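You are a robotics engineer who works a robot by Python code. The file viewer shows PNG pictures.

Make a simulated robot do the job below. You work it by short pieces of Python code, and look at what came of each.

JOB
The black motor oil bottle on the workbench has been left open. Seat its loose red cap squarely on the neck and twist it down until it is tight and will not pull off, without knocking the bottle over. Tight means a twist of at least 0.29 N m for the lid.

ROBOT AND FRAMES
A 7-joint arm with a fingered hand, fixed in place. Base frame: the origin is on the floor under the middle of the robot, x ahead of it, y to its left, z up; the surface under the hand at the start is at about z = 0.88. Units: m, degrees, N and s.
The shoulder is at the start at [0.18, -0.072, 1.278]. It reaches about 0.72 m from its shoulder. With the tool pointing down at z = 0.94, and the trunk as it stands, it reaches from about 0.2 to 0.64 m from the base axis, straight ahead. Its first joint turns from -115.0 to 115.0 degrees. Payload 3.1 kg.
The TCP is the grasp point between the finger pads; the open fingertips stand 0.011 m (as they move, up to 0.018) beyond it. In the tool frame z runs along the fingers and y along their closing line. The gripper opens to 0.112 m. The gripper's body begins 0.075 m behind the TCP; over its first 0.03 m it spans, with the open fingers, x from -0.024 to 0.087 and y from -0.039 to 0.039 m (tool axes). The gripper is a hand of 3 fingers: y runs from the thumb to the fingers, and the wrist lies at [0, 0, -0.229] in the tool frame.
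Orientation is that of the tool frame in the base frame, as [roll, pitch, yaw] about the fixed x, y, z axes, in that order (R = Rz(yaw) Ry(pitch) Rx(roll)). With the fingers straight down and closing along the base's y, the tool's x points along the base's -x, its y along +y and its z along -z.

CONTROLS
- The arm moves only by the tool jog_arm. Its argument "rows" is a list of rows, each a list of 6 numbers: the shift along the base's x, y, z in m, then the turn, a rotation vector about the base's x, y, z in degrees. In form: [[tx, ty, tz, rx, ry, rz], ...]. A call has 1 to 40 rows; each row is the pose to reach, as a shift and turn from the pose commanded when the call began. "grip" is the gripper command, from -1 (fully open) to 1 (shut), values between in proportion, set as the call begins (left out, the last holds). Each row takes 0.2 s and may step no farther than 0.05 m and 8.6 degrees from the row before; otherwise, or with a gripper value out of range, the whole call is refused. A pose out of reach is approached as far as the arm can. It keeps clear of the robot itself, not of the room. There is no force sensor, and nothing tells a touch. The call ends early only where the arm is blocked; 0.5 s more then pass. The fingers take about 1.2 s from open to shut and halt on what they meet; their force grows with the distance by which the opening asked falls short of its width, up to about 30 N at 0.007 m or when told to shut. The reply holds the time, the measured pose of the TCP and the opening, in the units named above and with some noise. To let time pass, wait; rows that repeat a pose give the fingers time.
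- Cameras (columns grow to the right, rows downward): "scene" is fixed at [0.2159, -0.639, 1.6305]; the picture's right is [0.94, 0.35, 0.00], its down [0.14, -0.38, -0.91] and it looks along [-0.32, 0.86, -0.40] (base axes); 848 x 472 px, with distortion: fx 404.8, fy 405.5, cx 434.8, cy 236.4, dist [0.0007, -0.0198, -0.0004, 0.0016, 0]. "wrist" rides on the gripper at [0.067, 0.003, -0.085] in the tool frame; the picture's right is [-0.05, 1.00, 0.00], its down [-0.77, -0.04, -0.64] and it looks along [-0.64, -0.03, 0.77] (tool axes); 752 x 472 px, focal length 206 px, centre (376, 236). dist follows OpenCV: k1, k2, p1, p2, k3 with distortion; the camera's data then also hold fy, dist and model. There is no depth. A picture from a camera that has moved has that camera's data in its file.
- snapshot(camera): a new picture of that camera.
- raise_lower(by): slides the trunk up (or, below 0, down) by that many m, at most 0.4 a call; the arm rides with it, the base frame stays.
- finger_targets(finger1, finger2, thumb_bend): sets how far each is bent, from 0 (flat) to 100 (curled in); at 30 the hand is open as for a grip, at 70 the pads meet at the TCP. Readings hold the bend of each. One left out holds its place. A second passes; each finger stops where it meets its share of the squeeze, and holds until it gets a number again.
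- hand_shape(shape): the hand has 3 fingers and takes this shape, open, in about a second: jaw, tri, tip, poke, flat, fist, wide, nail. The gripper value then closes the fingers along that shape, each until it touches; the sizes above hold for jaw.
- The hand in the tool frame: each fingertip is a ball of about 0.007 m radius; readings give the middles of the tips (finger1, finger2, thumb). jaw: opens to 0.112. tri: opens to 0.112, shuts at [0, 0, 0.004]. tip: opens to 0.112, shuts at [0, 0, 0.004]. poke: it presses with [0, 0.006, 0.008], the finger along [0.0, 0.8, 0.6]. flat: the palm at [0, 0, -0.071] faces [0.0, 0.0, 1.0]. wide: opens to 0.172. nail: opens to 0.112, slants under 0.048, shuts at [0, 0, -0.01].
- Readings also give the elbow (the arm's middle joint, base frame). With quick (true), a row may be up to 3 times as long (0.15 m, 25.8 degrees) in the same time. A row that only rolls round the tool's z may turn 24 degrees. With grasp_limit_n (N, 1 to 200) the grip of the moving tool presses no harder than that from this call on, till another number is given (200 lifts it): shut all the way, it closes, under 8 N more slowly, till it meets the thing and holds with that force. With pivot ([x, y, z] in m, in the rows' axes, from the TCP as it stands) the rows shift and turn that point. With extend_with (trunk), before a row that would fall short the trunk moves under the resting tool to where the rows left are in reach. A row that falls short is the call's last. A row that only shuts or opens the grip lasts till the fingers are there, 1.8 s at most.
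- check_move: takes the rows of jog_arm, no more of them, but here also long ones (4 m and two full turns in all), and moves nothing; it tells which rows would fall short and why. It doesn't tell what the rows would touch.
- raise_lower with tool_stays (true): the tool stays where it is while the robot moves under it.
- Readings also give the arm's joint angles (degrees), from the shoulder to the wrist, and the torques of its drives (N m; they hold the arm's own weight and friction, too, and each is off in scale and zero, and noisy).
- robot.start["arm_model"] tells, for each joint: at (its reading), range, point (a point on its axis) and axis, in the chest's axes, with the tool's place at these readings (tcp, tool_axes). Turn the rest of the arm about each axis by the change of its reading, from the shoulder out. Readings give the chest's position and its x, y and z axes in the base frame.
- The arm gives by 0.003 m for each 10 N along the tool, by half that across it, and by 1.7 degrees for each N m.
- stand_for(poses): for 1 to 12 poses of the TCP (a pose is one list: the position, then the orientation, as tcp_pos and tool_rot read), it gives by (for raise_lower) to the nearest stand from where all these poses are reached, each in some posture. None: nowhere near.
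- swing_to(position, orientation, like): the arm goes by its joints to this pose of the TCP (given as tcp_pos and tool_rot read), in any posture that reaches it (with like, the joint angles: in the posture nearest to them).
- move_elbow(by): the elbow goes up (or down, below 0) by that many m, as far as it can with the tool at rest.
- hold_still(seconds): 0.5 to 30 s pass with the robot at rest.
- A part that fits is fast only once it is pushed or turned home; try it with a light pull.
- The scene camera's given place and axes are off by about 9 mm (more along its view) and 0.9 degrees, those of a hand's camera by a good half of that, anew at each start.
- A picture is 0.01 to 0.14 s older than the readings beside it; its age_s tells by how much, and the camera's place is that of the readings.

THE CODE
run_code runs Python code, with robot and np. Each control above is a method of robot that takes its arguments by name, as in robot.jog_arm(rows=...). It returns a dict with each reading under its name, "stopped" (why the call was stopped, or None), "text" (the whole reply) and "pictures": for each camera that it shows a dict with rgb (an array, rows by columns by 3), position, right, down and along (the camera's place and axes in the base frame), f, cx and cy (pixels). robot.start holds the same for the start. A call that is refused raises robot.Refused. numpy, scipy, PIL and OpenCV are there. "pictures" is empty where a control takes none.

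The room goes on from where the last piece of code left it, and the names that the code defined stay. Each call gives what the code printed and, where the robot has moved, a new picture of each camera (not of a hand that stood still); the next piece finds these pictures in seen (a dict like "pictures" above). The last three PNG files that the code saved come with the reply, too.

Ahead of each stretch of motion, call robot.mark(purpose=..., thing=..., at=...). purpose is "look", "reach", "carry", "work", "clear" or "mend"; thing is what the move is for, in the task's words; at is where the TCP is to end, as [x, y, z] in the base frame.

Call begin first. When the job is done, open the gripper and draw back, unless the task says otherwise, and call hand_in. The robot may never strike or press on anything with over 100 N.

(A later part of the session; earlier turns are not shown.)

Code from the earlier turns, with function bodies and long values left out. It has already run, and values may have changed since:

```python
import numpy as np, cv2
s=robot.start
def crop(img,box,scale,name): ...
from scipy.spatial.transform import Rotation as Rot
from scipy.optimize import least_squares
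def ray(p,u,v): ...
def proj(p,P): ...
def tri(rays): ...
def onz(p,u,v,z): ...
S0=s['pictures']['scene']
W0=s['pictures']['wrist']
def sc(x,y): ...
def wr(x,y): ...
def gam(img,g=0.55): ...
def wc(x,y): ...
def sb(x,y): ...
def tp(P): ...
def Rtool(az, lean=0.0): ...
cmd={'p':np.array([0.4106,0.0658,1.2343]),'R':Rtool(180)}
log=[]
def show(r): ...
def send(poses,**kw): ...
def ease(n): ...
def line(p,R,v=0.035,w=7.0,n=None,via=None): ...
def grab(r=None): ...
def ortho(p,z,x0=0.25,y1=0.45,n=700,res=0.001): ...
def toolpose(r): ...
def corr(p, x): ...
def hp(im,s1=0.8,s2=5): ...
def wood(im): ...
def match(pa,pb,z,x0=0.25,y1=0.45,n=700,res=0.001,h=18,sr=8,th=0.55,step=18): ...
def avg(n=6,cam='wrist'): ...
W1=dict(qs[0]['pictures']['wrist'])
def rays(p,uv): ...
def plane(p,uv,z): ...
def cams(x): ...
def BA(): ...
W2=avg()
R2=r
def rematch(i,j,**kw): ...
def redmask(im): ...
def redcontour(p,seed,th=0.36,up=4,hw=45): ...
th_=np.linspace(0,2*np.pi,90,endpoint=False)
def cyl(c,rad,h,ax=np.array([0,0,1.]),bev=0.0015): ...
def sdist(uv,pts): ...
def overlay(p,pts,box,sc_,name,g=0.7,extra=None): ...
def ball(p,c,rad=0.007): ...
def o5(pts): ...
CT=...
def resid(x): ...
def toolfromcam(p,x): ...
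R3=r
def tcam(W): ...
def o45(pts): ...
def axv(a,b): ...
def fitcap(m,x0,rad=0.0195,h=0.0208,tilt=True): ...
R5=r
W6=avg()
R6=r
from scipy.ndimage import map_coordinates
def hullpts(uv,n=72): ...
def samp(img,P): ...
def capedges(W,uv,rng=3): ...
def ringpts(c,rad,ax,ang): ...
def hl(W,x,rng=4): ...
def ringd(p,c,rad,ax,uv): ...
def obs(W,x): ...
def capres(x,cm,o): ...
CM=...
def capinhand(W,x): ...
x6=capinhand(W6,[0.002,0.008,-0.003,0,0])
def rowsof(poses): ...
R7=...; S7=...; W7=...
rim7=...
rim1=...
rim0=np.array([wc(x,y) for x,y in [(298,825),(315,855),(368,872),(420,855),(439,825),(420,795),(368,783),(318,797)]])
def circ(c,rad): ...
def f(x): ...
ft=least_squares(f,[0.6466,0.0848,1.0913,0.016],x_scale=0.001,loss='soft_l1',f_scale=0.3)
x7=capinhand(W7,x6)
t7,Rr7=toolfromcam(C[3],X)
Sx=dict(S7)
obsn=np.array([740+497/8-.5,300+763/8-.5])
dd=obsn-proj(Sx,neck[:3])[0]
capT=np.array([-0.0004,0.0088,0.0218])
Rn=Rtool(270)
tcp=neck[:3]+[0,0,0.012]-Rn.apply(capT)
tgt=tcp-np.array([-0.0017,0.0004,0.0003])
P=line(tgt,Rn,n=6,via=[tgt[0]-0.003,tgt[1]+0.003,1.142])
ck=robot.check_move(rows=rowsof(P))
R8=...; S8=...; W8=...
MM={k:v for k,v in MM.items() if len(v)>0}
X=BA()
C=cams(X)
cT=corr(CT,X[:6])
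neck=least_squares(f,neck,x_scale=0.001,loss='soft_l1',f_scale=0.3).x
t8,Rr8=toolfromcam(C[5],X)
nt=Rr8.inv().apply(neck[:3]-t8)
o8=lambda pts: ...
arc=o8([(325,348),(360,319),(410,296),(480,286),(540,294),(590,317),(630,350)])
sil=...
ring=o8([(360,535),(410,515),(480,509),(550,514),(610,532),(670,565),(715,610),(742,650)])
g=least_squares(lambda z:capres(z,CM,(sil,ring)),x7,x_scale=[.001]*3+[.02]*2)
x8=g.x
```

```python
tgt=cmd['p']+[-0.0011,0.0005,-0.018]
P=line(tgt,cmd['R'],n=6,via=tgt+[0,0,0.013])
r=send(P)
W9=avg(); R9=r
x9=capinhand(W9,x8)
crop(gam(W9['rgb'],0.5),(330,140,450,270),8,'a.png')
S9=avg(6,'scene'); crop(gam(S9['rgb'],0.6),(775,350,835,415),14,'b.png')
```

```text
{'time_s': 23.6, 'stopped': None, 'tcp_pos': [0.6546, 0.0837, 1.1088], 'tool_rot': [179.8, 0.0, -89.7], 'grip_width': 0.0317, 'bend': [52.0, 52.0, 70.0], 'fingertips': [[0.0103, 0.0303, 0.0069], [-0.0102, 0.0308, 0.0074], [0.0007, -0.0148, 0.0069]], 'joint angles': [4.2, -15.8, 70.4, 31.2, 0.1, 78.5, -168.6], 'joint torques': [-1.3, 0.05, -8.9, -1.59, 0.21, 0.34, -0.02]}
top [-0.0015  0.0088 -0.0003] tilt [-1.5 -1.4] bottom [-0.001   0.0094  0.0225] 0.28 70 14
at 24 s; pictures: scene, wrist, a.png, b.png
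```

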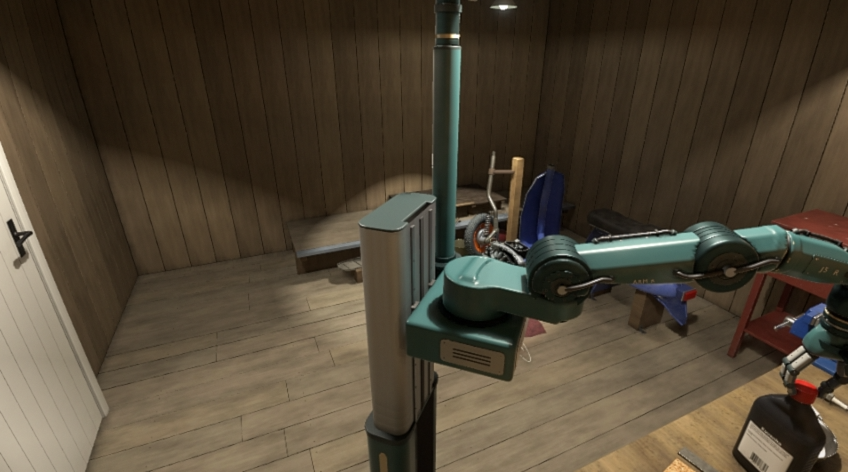

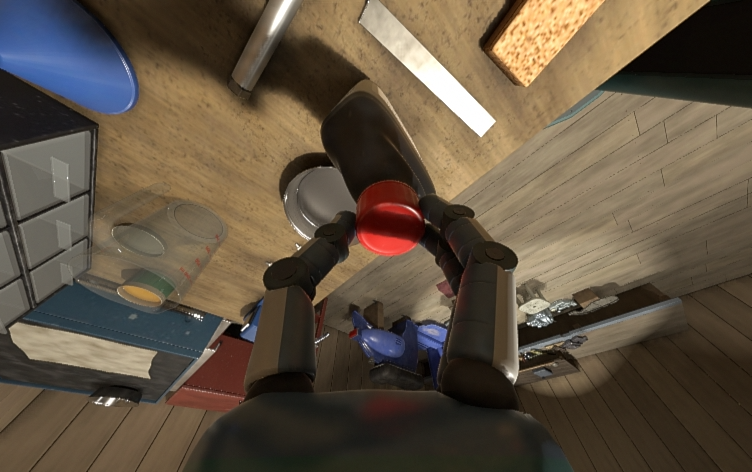

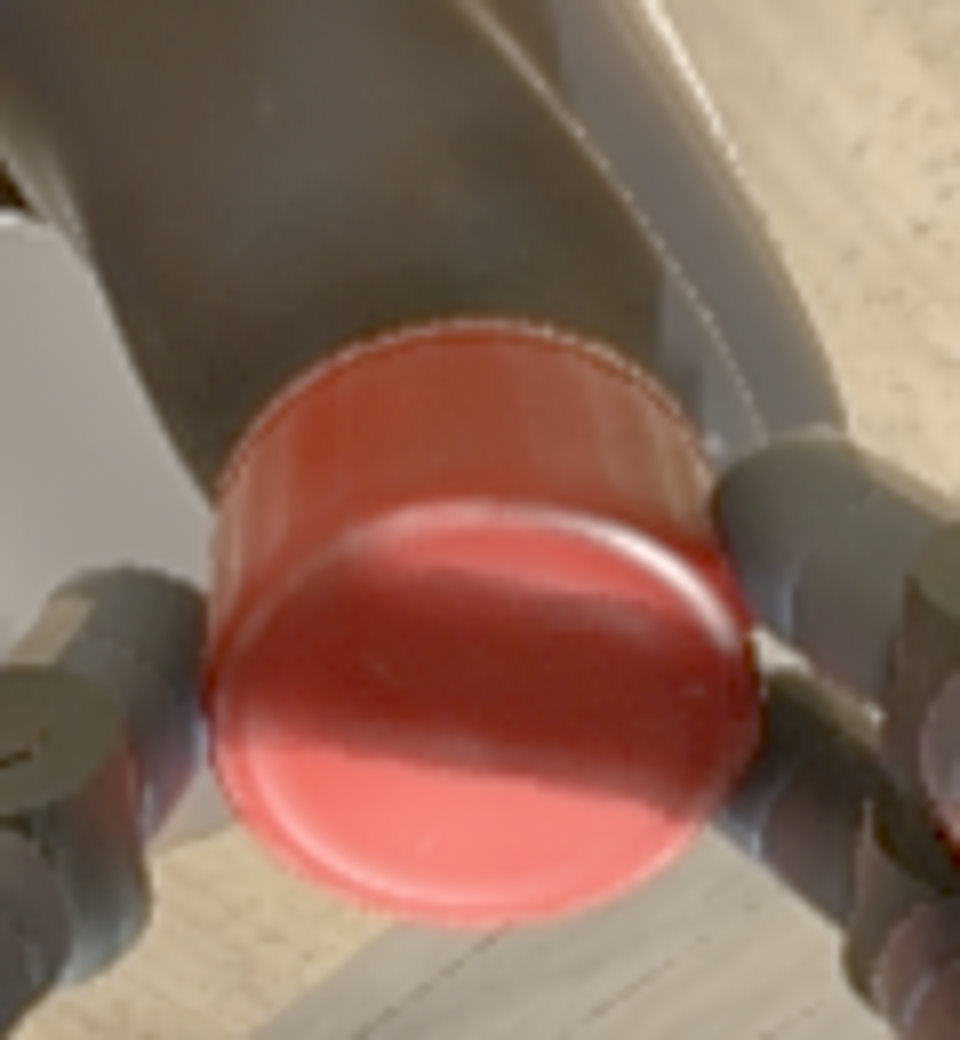

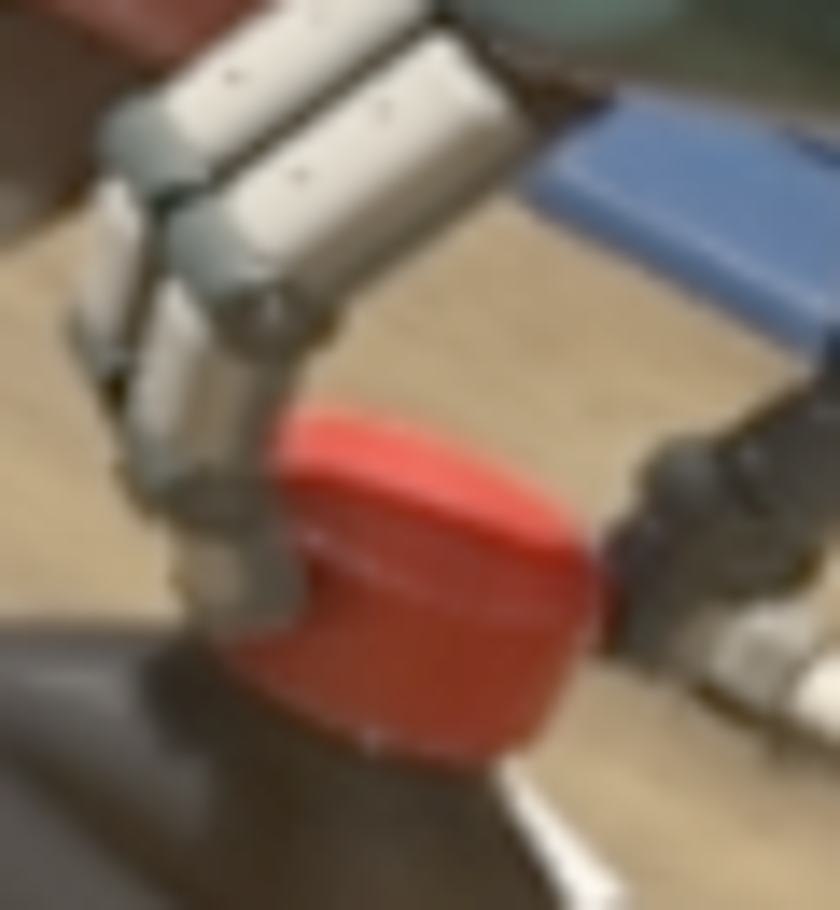

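```python
am=s['arm_model']; A_=np.array(am['axis']);Pt=np.array(am['point']);q0=np.array(am['at'])
def fk(q):
    Rm=Rot.identity(); tr=np.zeros(3); ax=[];pt=[]
    for i in range(7):
        a=Rm.apply(A_[i]); p=Rm.apply(Pt[i])+tr; ax.append(a);pt.append(p)
        Q=Rot.from_rotvec(a/np.linalg.norm(a)*np.radians(q[i]-q0[i])); tr=Q.apply(tr-p)+p; Rm=Q*Rm
    return np.array(ax),np.array(pt),Rm.apply(am['tcp'])+tr
def gfeat(q):
    ax,pt,t=fk(q); g=np.array([0,0,-1.])
    m=lambda j,P:np.cross(P-pt[j],g)@ax[j]
    return [m(2,pt[3]),m(2,pt[5])-m(2,pt[3]),1],[m(3,pt[5]),m(3,pt[4]),1]
free=[s,log[0],R2,R3,R6,R7,R8]
c3=np.linalg.lstsq(np.array([gfeat(r['joint angles'])[0] for r in free]),np.array([r['joint torques'][2] for r in free]),rcond=None)[0]
c4=np.linalg.lstsq(np.array([gfeat(r['joint angles'])[1] for r in free]),np.array([r['joint torques'][3] for r in free]),rcond=None)[0]
def wrench(r):
    q=r['joint angles']; ax,pt,t=fk(q); g3,g4=gfeat(q)
    tau=np.array(r['joint torques'])-[-0.15,0.1,np.dot(g3,c3),np.dot(g4,c4),0.02,-0.01,0.025]
    P=t+Rot.from_euler('xyz',r['tool_rot'],degrees=True).apply([0,0.009,0.008])
    J=np.hstack([np.cross(ax,P-pt),ax]); sg=np.array([.4,.3,.3,.2,.05,.07,.02])
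    Aw=np.vstack([J/sg[:,None],np.diag([.02,.02,.01,1/.1,1/.1,.2])]); w=np.linalg.lstsq(Aw,np.r_[tau/sg,np.zeros(6)],rcond=None)[0]
    return w.round(2)   # what the hand puts on the cap
for r_ in free+[R5,R9]: print(wrench(r_))
def bottleshift(Sa,Sb):
    out=[]
    for (x0,y0,x1,y1) in [(744,418,762,438),(738,440,756,460),(776,444,800,466),(750,450,772,470)]:
        a=cv2.cvtColor(Sa['rgb'],cv2.COLOR_RGB2GRAY).astype(np.float32);b=cv2.cvtColor(Sb['rgb'],cv2.COLOR_RGB2GRAY).astype(np.float32)
        m=np.zeros(a.shape,np.uint8);m[y0:y1,x0:x1]=1
        try:
            Wm=np.array([[1,0,x0],[0,1,y0]],np.float32)
            cc,Wm=cv2.findTransformECC(a[y0:y1,x0:x1].copy(),b,Wm,cv2.MOTION_TRANSLATION,(3,100,1e-5),None,1)
            out.append((round(float(Wm[0,2]-x0),2),round(float(Wm[1,2]-y0),2)))
        except Exception as e: out.append(None)
    return out
print(bottleshift(S0,S7),bottleshift(S7,S8),bottleshift(S7,S9))
```

```text
[-0.16  0.09 -0.07 -0.01 -0.01  0.  ]
[-0.1  -0.14  0.21  0.02  0.02  0.  ]
[ 0.2  -0.09 -0.38  0.02 -0.01  0.02]
[ 0.1   0.29 -0.   -0.04 -0.02 -0.01]
[-0.07  0.09  0.02  0.01  0.05  0.01]
[-0.04 -0.26 -0.04  0.04  0.   -0.01]
[ 0.21  0.06 -0.01 -0.07 -0.01 -0.04]
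[ 0.3   0.27 -4.04 -0.02  0.02 -0.01]
[-1.46  0.63 -1.88 -0.01  0.02  0.05]
[(-0.01, -0.01), (-0.0, -0.0), (-0.01, 0.01), (0.01, -0.0)] [(0.0, 0.01), (-0.0, -0.01), (-0.0, -0.02), (-0.01, -0.0)] [(-0.4, -0.03), (-0.32, -0.07), (-0.45, -0.11), (-0.37, -0.09)]
at 24 s; pictures: none, as the robot has not moved
```

```python
piv=np.array([-0.0006,0.0090,0.0])
tw={'a':0.0}
def twist(deg,dz=0.0,dxy=(0,0),step=8.0,zfirst=False):
    n=int(np.ceil(abs(deg)/step)); c=cmd['p']+cmd['R'].apply(piv); P=[]
    for k in range(1,n+1):
        t=k/n; R=Rot.from_rotvec([0,0,-deg*t],degrees=True)*cmd['R']; u=min(1,2.5*t) if zfirst else t
        P.append((c+np.array([dxy[0]*u,dxy[1]*u,dz*u])-R.apply(piv),R))
    return P
def look(r,name=''):
    W=avg(4);S=avg(6,'scene')
    c=np.array(r['tcp_pos'])+Rot.from_euler('xyz',r['tool_rot'],degrees=True).apply(piv)
    print('turned',tw['a'],'axis',c.round(4),'cmd axis',(cmd['p']+cmd['R'].apply(piv)).round(4),'wrench',wrench(r),'bottle',bottleshift(S7,S))
    crop(gam(W['rgb'],0.5),(300,130,480,280),5,'a.png'); crop(gam(S['rgb'],0.6),(720,340,848,472),6,'b.png')
    return W,S
robot.mark(purpose='work',thing='red cap',at=[0.647,0.085,1.105])
P=twist(70,dz=-0.003,dxy=(0.0003,0),zfirst=True)
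ck=robot.check_move(rows=rowsof(P)); print(ck['text'])
r=send(P); tw['a']+=70
W10,S10=look(r); R10=r
x10=capinhand(W10,x9)
```

```text
every row is in reach
fingertips at the last pose, as now bent (base frame): [[0.628, 0.101, 1.098], [0.647, 0.109, 1.098], [0.653, 0.062, 1.098]]
{'time_s': 25.8, 'stopped': None, 'tcp_pos': [0.648, 0.0769, 1.107], 'tool_rot': [-180.0, -0.2, -159.9], 'grip_width': 0.0317, 'bend': [52.0, 52.0, 70.0], 'fingertips': [[0.009, 0.0307, 0.007], [-0.0102, 0.0308, 0.0074], [0.0007, -0.0148, 0.0069]], 'joint angles': [4.1, -14.8, 65.5, 41.3, 0.0, 73.3, -99.4], 'joint torques': [0.31, -0.13, -8.43, -1.04, -0.14, -0.1, 0.07]}
turned 70.0 axis [0.6455 0.0856 1.107 ] cmd axis [0.6469 0.0847 1.1038] wrench [ 0.39 -0.25 -4.43 -0.05 -0.01 -0.04] bottle [(-0.59, -0.41), (-0.61, -0.44), (-1.57, -0.44), (-1.06, -0.55)]
top [-0.0001  0.0092 -0.0016] tilt [-3.3 -0.1] bottom [0.0012 0.0092 0.0212] 0.26 72 23
at 26 s; pictures: scene, wrist, a.png, b.png
```

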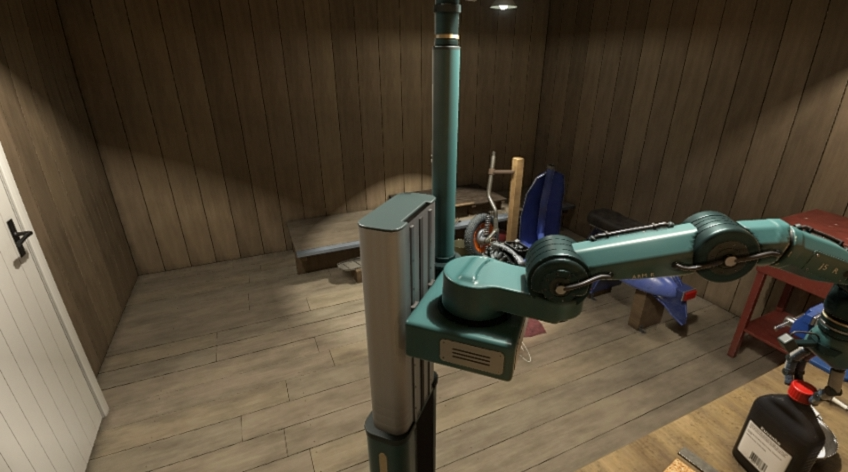

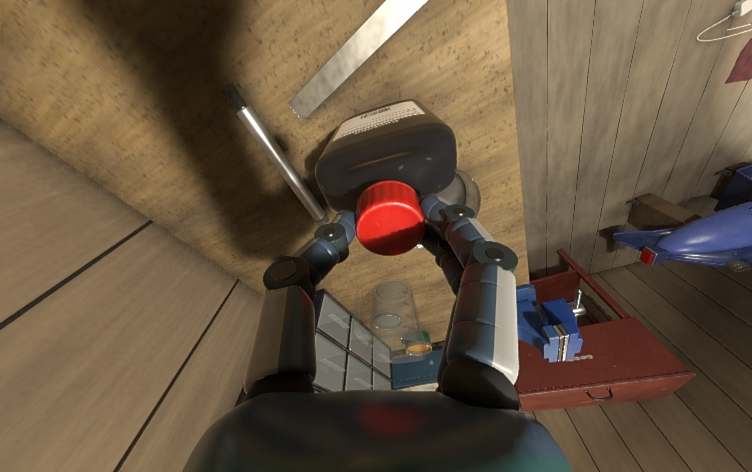

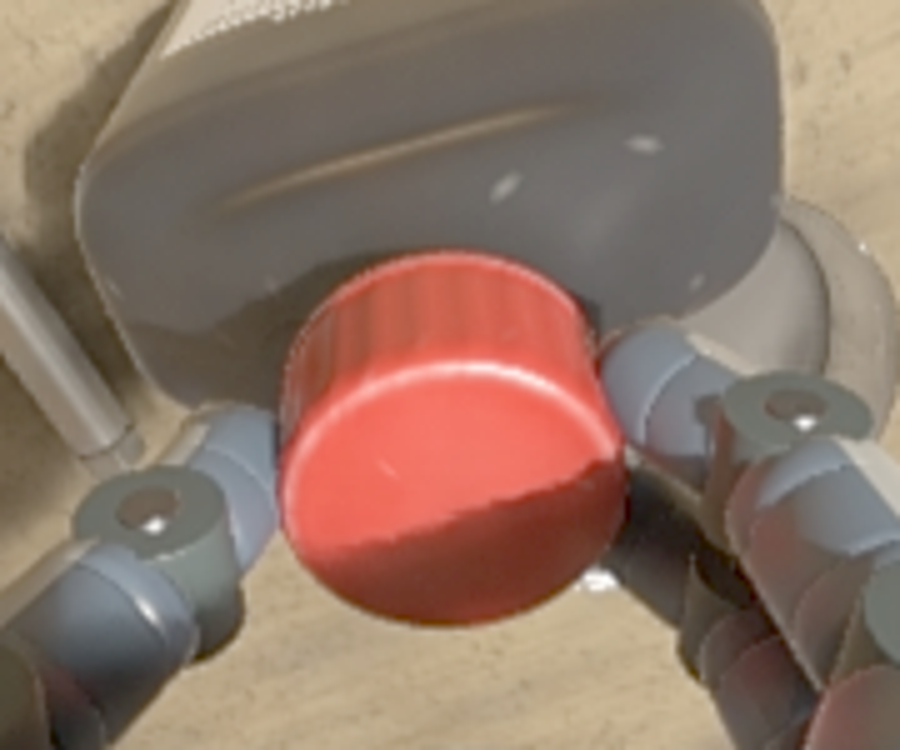

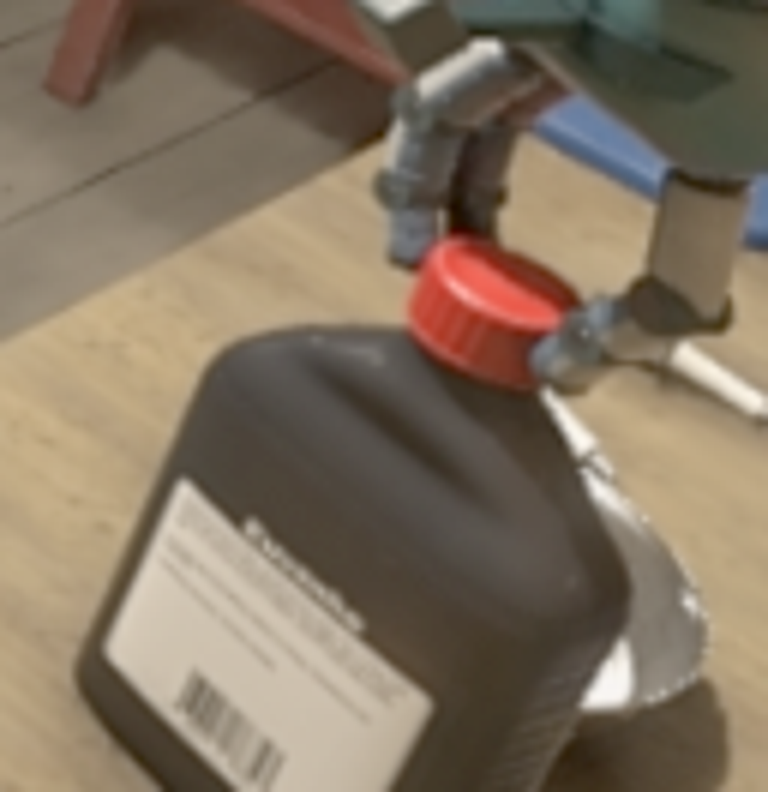

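```python
def lab3(p,uv):
    n=np.array([-0.82,-0.572,0]); c=neck[:3]+n*0.0255; o,d=ray(p,*uv); return o+d*((c-o)@n)/(d@n)
quad=np.array([sb(350,340),sb(665,600),sb(590,712),sb(335,680),sb(252,555)])
mk=np.zeros((472,848),np.uint8); cv2.fillPoly(mk,[np.round(quad).astype(np.int32)],1); mk=cv2.dilate(mk,np.ones((3,3),np.uint8)); mk[469:]=0
vv,uu=np.nonzero(mk); L3=np.array([lab3(Sx,(u,v)) for u,v in zip(uu,vv)])
def gr(S): return cv2.GaussianBlur(cv2.cvtColor(S['rgb'],cv2.COLOR_RGB2GRAY).astype(float),(0,0),0.8)
I0=gr(S7)[vv,uu]; bp=np.zeros(3)
def bottlepose(S,x0=None):
    global bp
    G=gr(S)
    def f(x):
        P=Rot.from_rotvec([0,0,x[2]]).apply(L3-neck[:3])+neck[:3]+[x[0],x[1],0]
        uv=proj(Sx,P); v=map_coordinates(G,[uv[:,1],uv[:,0]],order=1,mode='nearest'); return (v*x[3]+x[4]-I0)*(uv[:,1]<471)
    g=least_squares(f,np.r_[bp if x0 is None else x0,1,0],x_scale=[.001,.001,.02,.1,10],loss='soft_l1',f_scale=5); bp=g.x[:3]
    return 'dx %.1f dy %.1f mm yaw %.1f deg, fit %.1f'%(bp[0]*1e3,bp[1]*1e3,np.degrees(bp[2]),np.median(abs(g.fun)))
for S in (S0,S8,S9,S10): print(bottlepose(S))
bottleshift=lambda a,b:bottlepose(b)
P=twist(88,dz=-0.004,dxy=(0.0,0.0003),zfirst=True)
r=send(P); tw['a']+=88
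W11,S11=look(r); R11=r
x11=capinhand(W11,x10)
```

```text
dx -0.0 dy -0.0 mm yaw -0.1 deg, fit 0.4
dx -0.0 dy 0.0 mm yaw -0.0 deg, fit 0.2
dx -0.6 dy -0.1 mm yaw -0.1 deg, fit 0.7
dx -1.3 dy -0.2 mm yaw -1.7 deg, fit 1.0
{'time_s': 28.3, 'stopped': None, 'tcp_pos': [0.6379, 0.0814, 1.1048], 'tool_rot': [179.8, 0.1, 112.4], 'grip_width': 0.0317, 'bend': [53.0, 52.0, 70.0], 'fingertips': [[0.0105, 0.0304, 0.0071], [-0.0102, 0.0308, 0.0074], [0.0007, -0.0148, 0.0069]], 'joint angles': [-3.4, -6.1, 59.6, 53.9, -0.1, 66.2, -12.9], 'joint torques': [-1.82, -0.46, -5.45, 0.42, 0.41, -0.02, 0.07]}
turned 158.0 axis [0.6464 0.0843 1.1048] cmd axis [0.6469 0.085  1.0998] wrench [ 1.400e-01  2.020e+00 -1.053e+01 -3.000e-02 -1.000e-02 -6.000e-02] bottle dx -1.2 dy 0.3 mm yaw -2.3 deg, fit 1.1
top [ 0.0001  0.009  -0.0034] tilt [-3.3  1.7] bottom [0.0014 0.0083 0.0194] 0.47 71 23
at 28 s; pictures: scene, wrist, a.png, b.png
```

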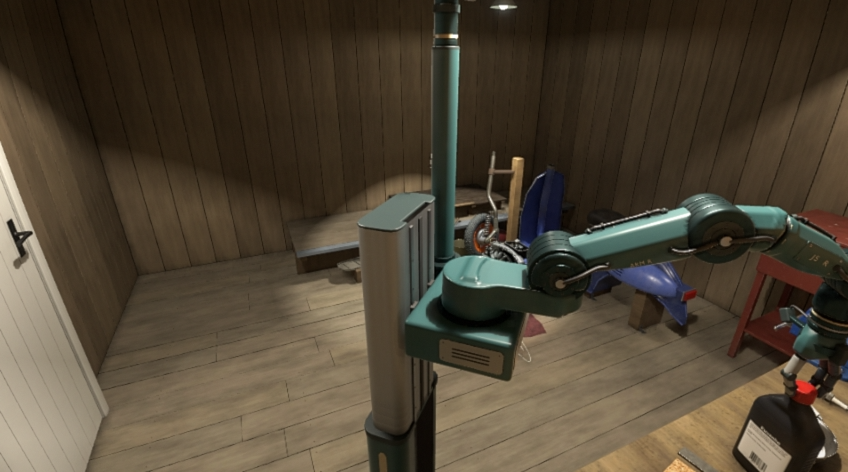

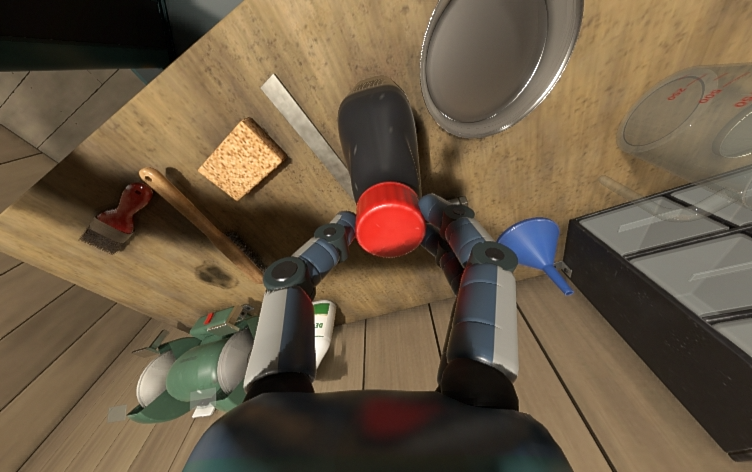

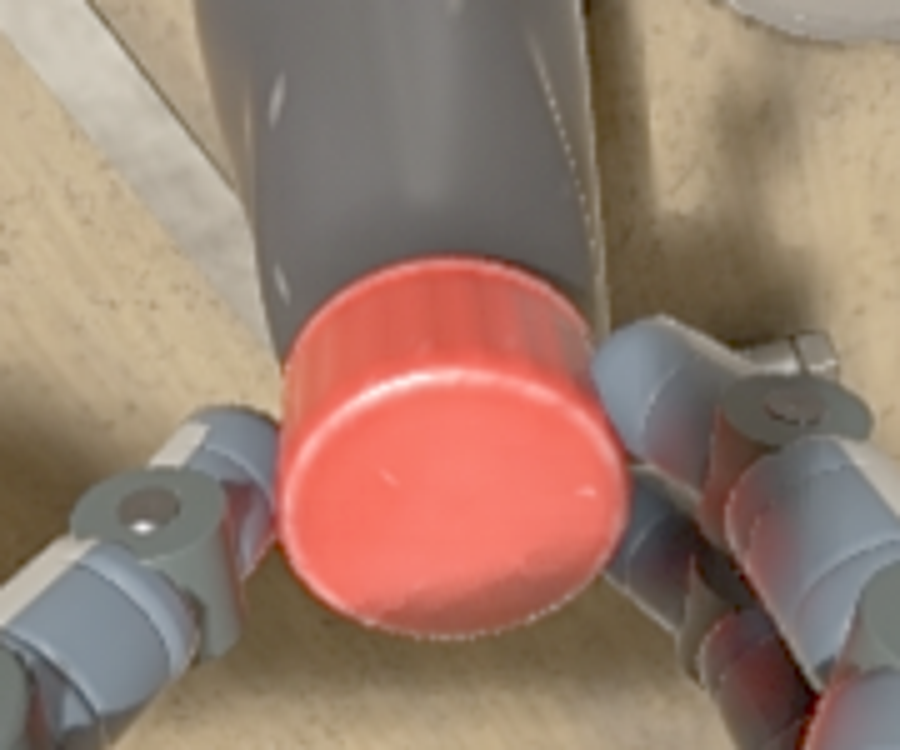

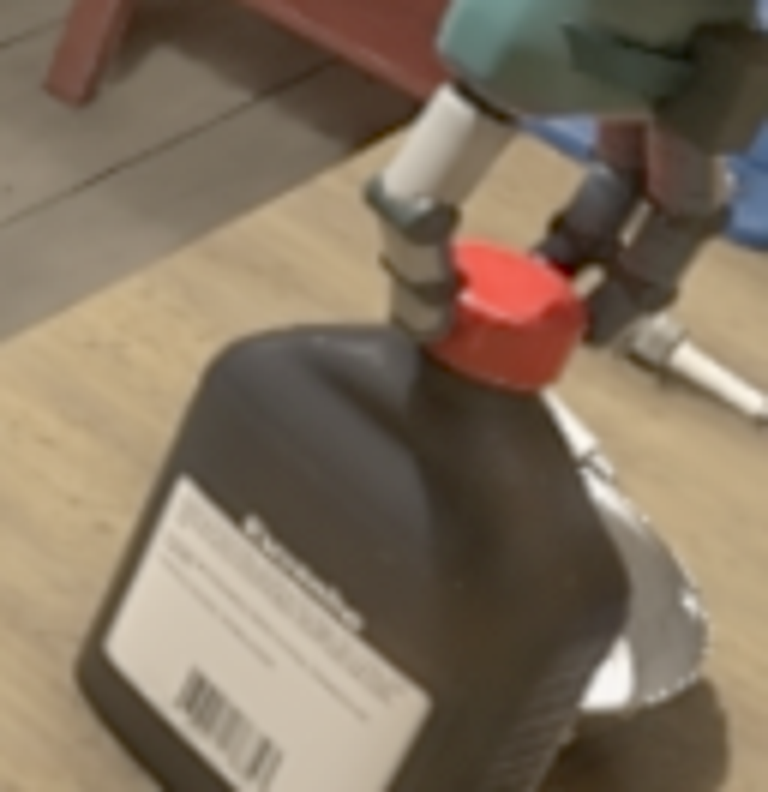

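```python
P=twist(88,dz=-0.003,dxy=(-0.0003,-0.0004),zfirst=True)
r=send(P); tw['a']+=88
W12,S12=look(r); R12=r
x12=capinhand(W12,x11)
```

```text
{'time_s': 30.8, 'stopped': None, 'tcp_pos': [0.6416, 0.0933, 1.1033], 'tool_rot': [179.8, -0.1, 24.3], 'grip_width': 0.0316, 'bend': [52.0, 52.0, 70.0], 'fingertips': [[0.0095, 0.0311, 0.007], [-0.0102, 0.0308, 0.0074], [0.0007, -0.0148, 0.0069]], 'joint angles': [-13.7, 6.1, 62.6, 48.3, -0.1, 69.0, 73.4], 'joint torques': [-0.64, -0.65, -4.93, 0.54, 0.52, 0.09, 0.1]}
turned 246.0 axis [0.6448 0.0849 1.1033] cmd axis [0.6466 0.0846 1.0968] wrench [-3.700e-01  1.530e+00 -1.127e+01  3.000e-02  1.000e-02 -8.000e-02] bottle dx -1.4 dy 0.4 mm yaw -2.8 deg, fit 1.1
top [-0.0017  0.0093 -0.002 ] tilt [-1.9  0.5] bottom [-0.0009  0.0092  0.0208] 0.42 72 13
at 31 s; pictures: scene, wrist, a.png, b.png
```

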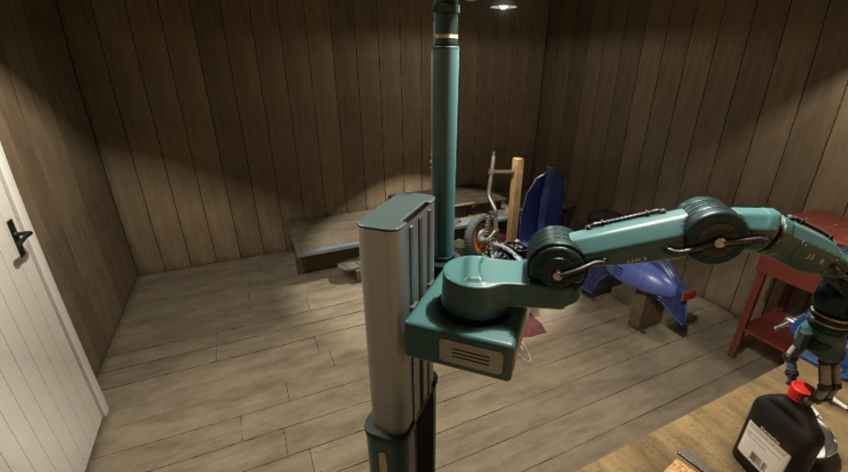

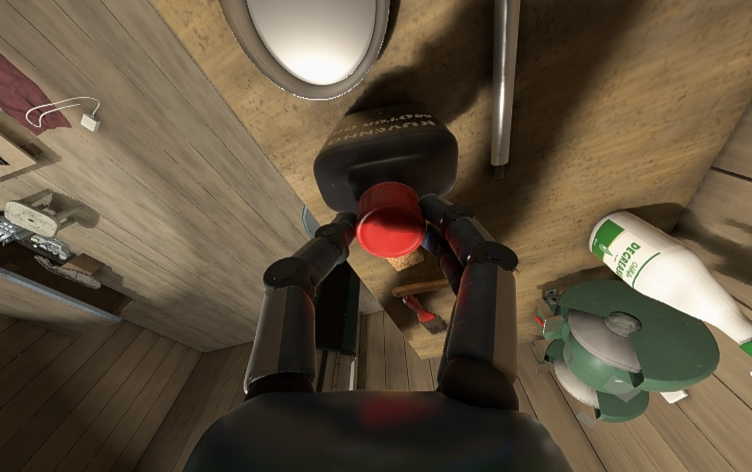

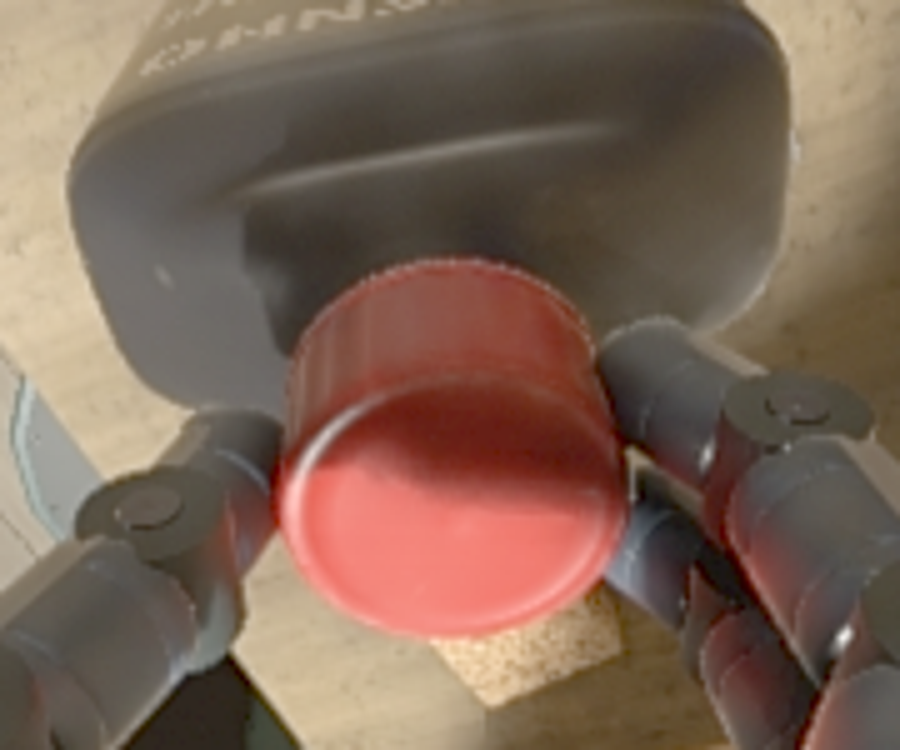

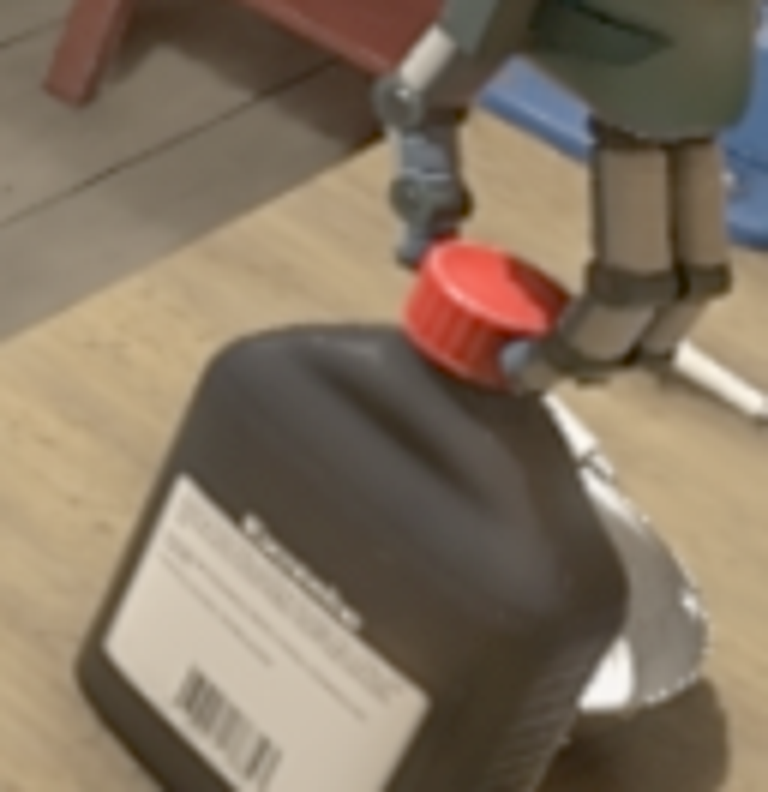

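```python
P=twist(32,dz=-0.0025,dxy=(0,-0.0002),zfirst=True)
r=send(P); tw['a']+=32
W13,S13=look(r); R13=r
x13=capinhand(W13,x12)
```

```text
{'time_s': 31.9, 'stopped': None, 'tcp_pos': [0.6461, 0.0926, 1.1013], 'tool_rot': [179.7, -0.3, -7.7], 'grip_width': 0.0302, 'bend': [53.0, 52.0, 70.0], 'fingertips': [[0.01, 0.029, 0.0065], [-0.0106, 0.032, 0.0068], [0.0007, -0.0148, 0.0069]], 'joint angles': [-16.3, 9.6, 65.0, 44.0, -0.3, 70.7, 104.6], 'joint torques': [-1.52, -0.08, -4.77, 0.93, 0.67, -0.19, 0.26]}
turned 278.0 axis [0.6443 0.0838 1.1013] cmd axis [0.6466 0.0844 1.0943] wrench [ 3.800e-01  1.980e+00 -1.296e+01  2.000e-02 -1.000e-02 -2.400e-01] bottle dx -5.0 dy -0.5 mm yaw -15.4 deg, fit 2.1
top [-0.0042  0.0097 -0.0045] tilt [-1.3  2.7] bottom [-0.0037  0.0086  0.0182] 0.4 72 18
at 32 s; pictures: scene, wrist, a.png, b.png
```

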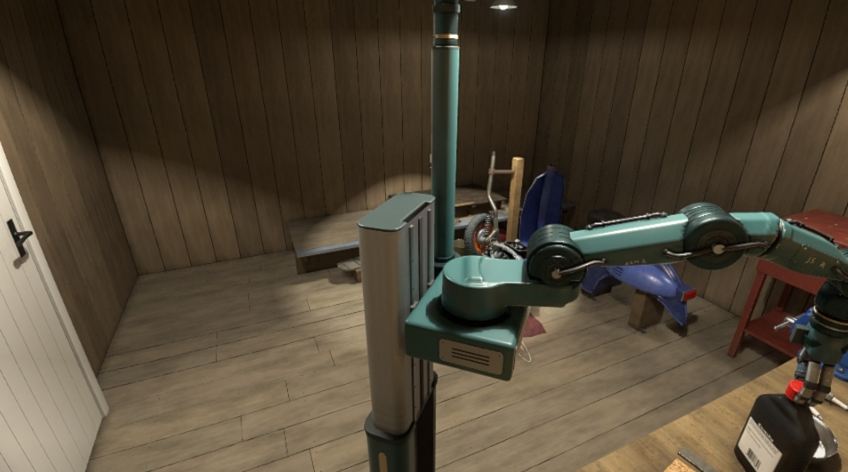

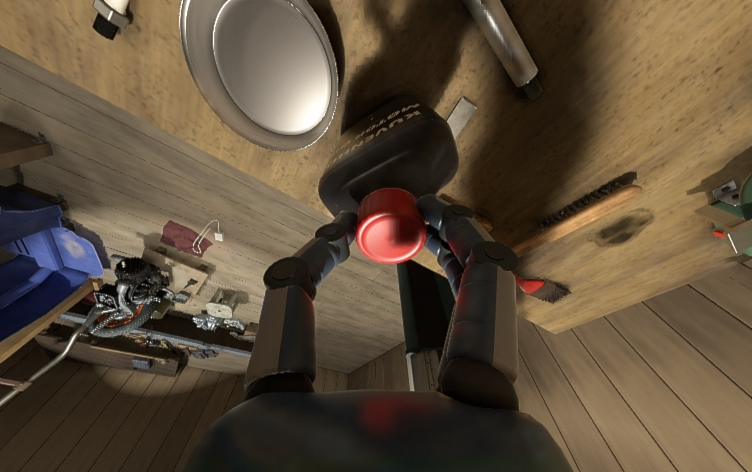

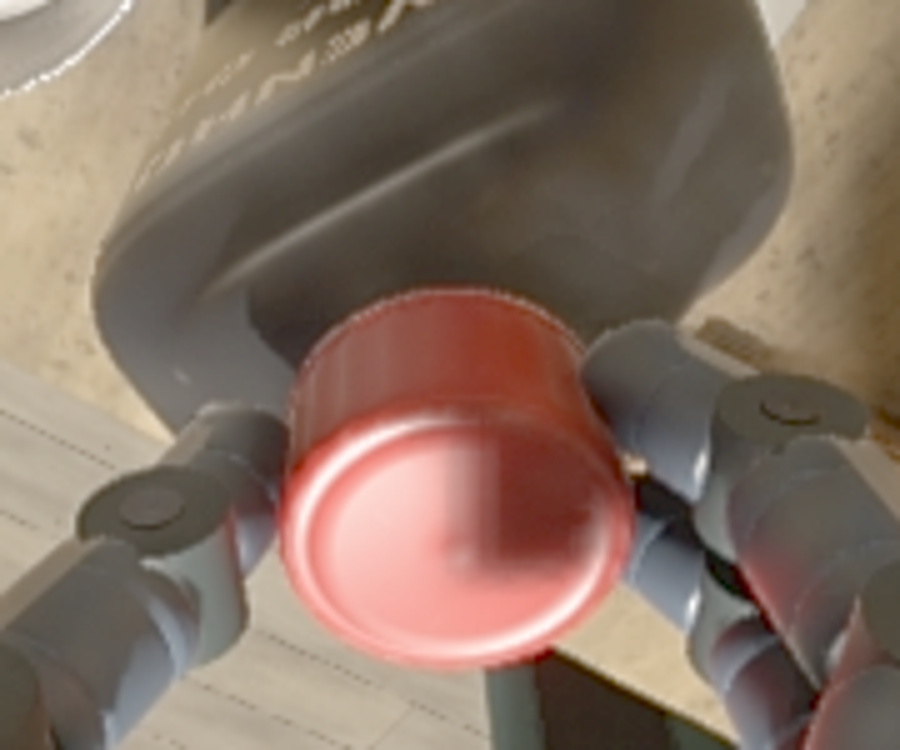

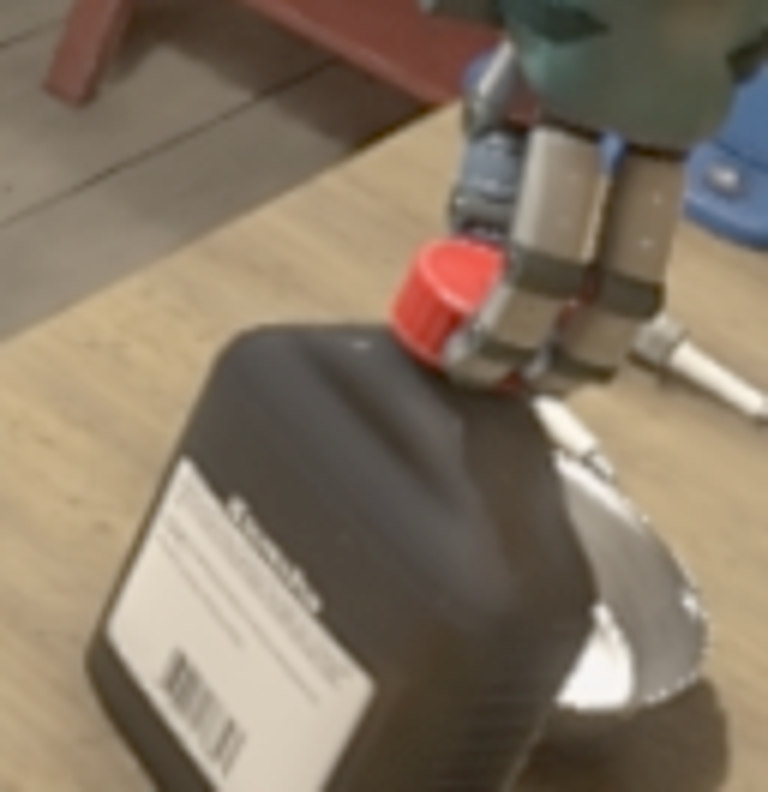

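```python
piv=np.array([-0.0038,0.0090,0.0])
r=send(line(cmd['p']+[0.001,-0.0006,-0.007],cmd['R'],n=4))
W14,S14=look(r); R14=r
x14=capinhand(W14,x13); print(r['text'])
```

```text
{'time_s': 32.9, 'stopped': None, 'tcp_pos': [0.6472, 0.0933, 1.0976], 'tool_rot': [179.7, -0.4, -7.9], 'grip_width': 0.0293, 'bend': [53.0, 51.0, 70.0], 'fingertips': [[0.0107, 0.0294, 0.0051], [-0.0099, 0.0317, 0.0058], [-0.0005, -0.0139, 0.0071]], 'joint angles': [-15.9, 9.0, 66.5, 42.0, -0.3, 71.1, 104.9], 'joint torques': [0.49, 0.03, -1.89, 2.09, 0.26, -0.22, 0.18]}
turned 278.0 axis [0.6422 0.0849 1.0976] cmd axis [0.6445 0.0843 1.0873] wrench [ 8.800e-01  8.000e-02 -1.904e+01  2.000e-02  1.000e-02 -1.600e-01] bottle dx -5.2 dy -0.4 mm yaw -16.4 deg, fit 2.2
top [-0.0051  0.01   -0.0075] tilt [-1.   2.9] bottom [-0.0047  0.0088  0.0153] 0.35 69 16
time_s: 32.9
tcp_pos: [0.6472, 0.0933, 1.0976]
tool_rot: [179.7, -0.4, -7.9]
grip_width: 0.0293
shape: fingers
bend: [53.0, 51.0, 70.0]
fingertips: [[0.0107, 0.0294, 0.0051], [-0.0099, 0.0317, 0.0058], [-0.0005, -0.0139, 0.0071]]
joint angles: [-15.9, 9.0, 66.5, 42.0, -0.3, 71.1, 104.9]
joint torques: [0.49, 0.03, -1.89, 2.09, 0.26, -0.22, 0.18]
elbow: [0.422, 0.067, 1.3676]
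joints allow a turn about the tool's z of: [70.0, -280.0]
trunk travel left (down, up): [-0.881, 0.109]
chest position: [-0.001, 0.0001, 1.3047]
chest axes: [[1.0, 0.0001, 0.0007], [-0.0001, 1.0, -0.0013], [-0.0007, 0.0013, 1.0]]
at 33 s; pictures: scene, wrist, a.png, b.png
```

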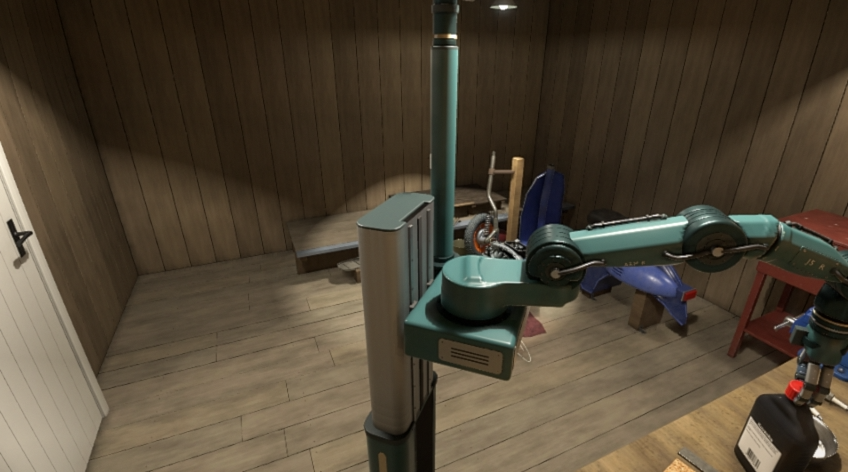

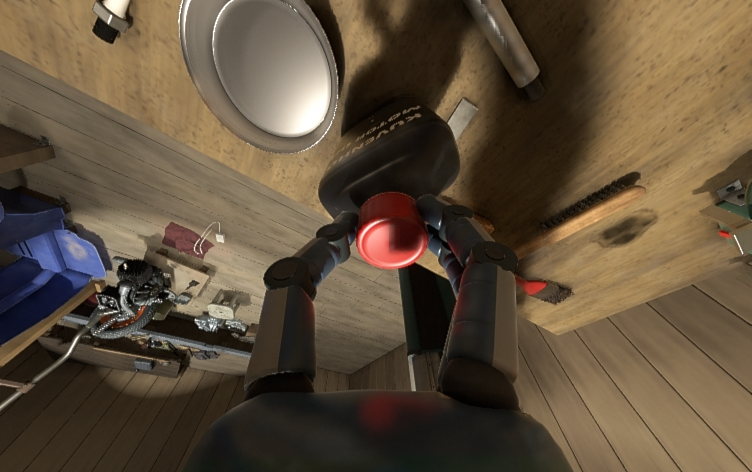

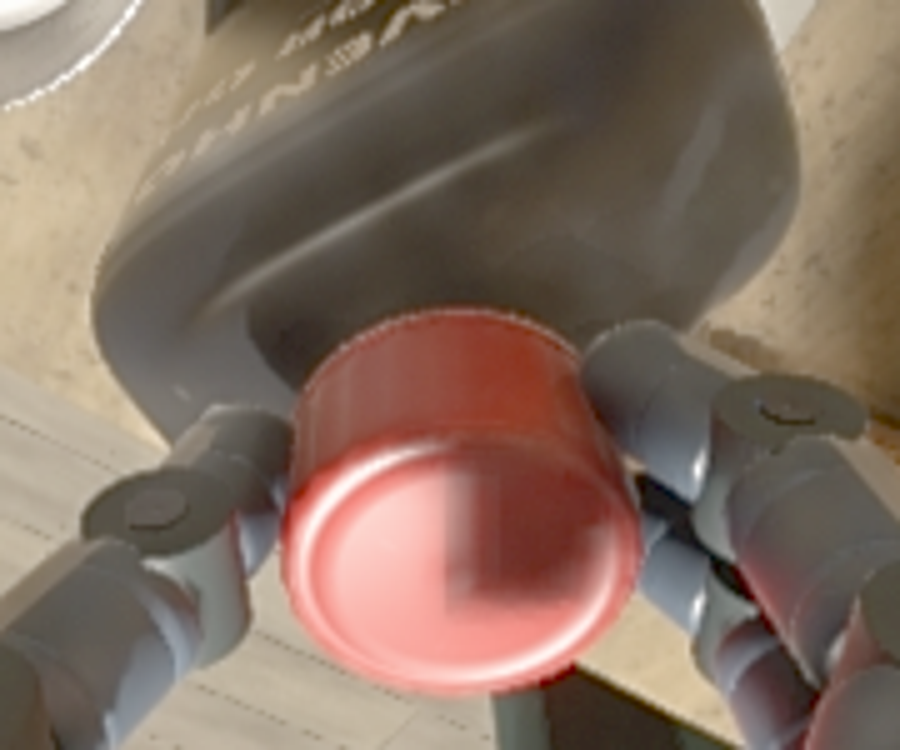

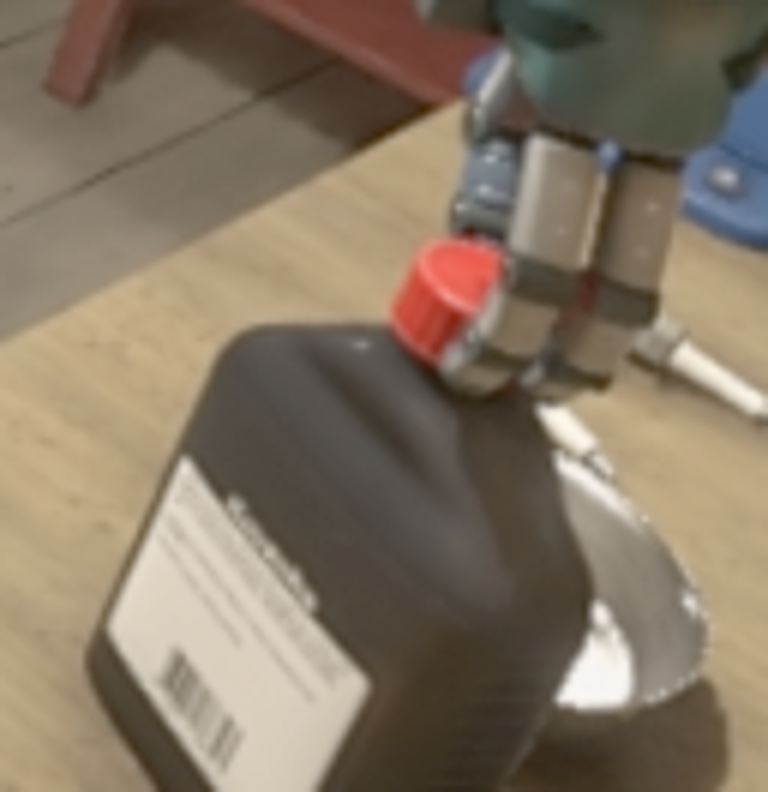

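```python
piv=np.array([-0.0049,0.0092,0.0])
t14,Rr14=toolpose(R14); print('cap now',t14+Rr14.apply(x14[:3]),'cmd axis',cmd['p']+cmd['R'].apply(piv))
robot.mark(purpose='mend',thing='motor oil bottle',at=[0.645,0.093,1.101])
c0_=cmd['p']+cmd['R'].apply(piv); c1_=np.array([0.6415,0.0847,1.1003]); P=[]
for u,a in [(0.25,0.5),(0.65,1.5),(0.95,3),(1,8),(1,13.5),(1,17)]:
    R=Rot.from_rotvec([0,0,a],degrees=True)*cmd['R']; P.append((c0_+(c1_-c0_)*u-R.apply(piv),R))
r=send(P); tw['a']-=17
W15,S15=look(r); R15=r
x15=capinhand(W15,x14)
```

```text
cap now [0.64067763 0.08414343 1.1051172 ] cmd axis [0.64333438 0.08423312 1.08733109]
{'time_s': 34.5, 'stopped': None, 'tcp_pos': [0.645, 0.0947, 1.1015], 'tool_rot': [-180.0, 0.2, 9.0], 'grip_width': 0.0293, 'bend': [54.0, 51.0, 70.0], 'fingertips': [[0.0086, 0.0287, 0.0074], [-0.0103, 0.0323, 0.0073], [-0.0001, -0.0148, 0.0067]], 'joint angles': [-14.7, 7.6, 63.5, 46.7, 0.2, 69.8, 88.1], 'joint torques': [0.4, -0.1, -11.84, -3.41, -0.13, -0.07, -0.04]}
turned 261.0 axis [0.6416 0.0848 1.1015] cmd axis [0.6415 0.0847 1.1003] wrench [ 0.55 -0.32  4.28 -0.01  0.03  0.06] bottle dx -4.1 dy 0.8 mm yaw -1.7 deg, fit 1.0
top [-0.0051  0.0092 -0.0053] tilt [-1.2  3.7] bottom [-0.0046  0.0077  0.0175] 0.49 72 15
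at 34 s; pictures: scene, wrist, a.png, b.png
```

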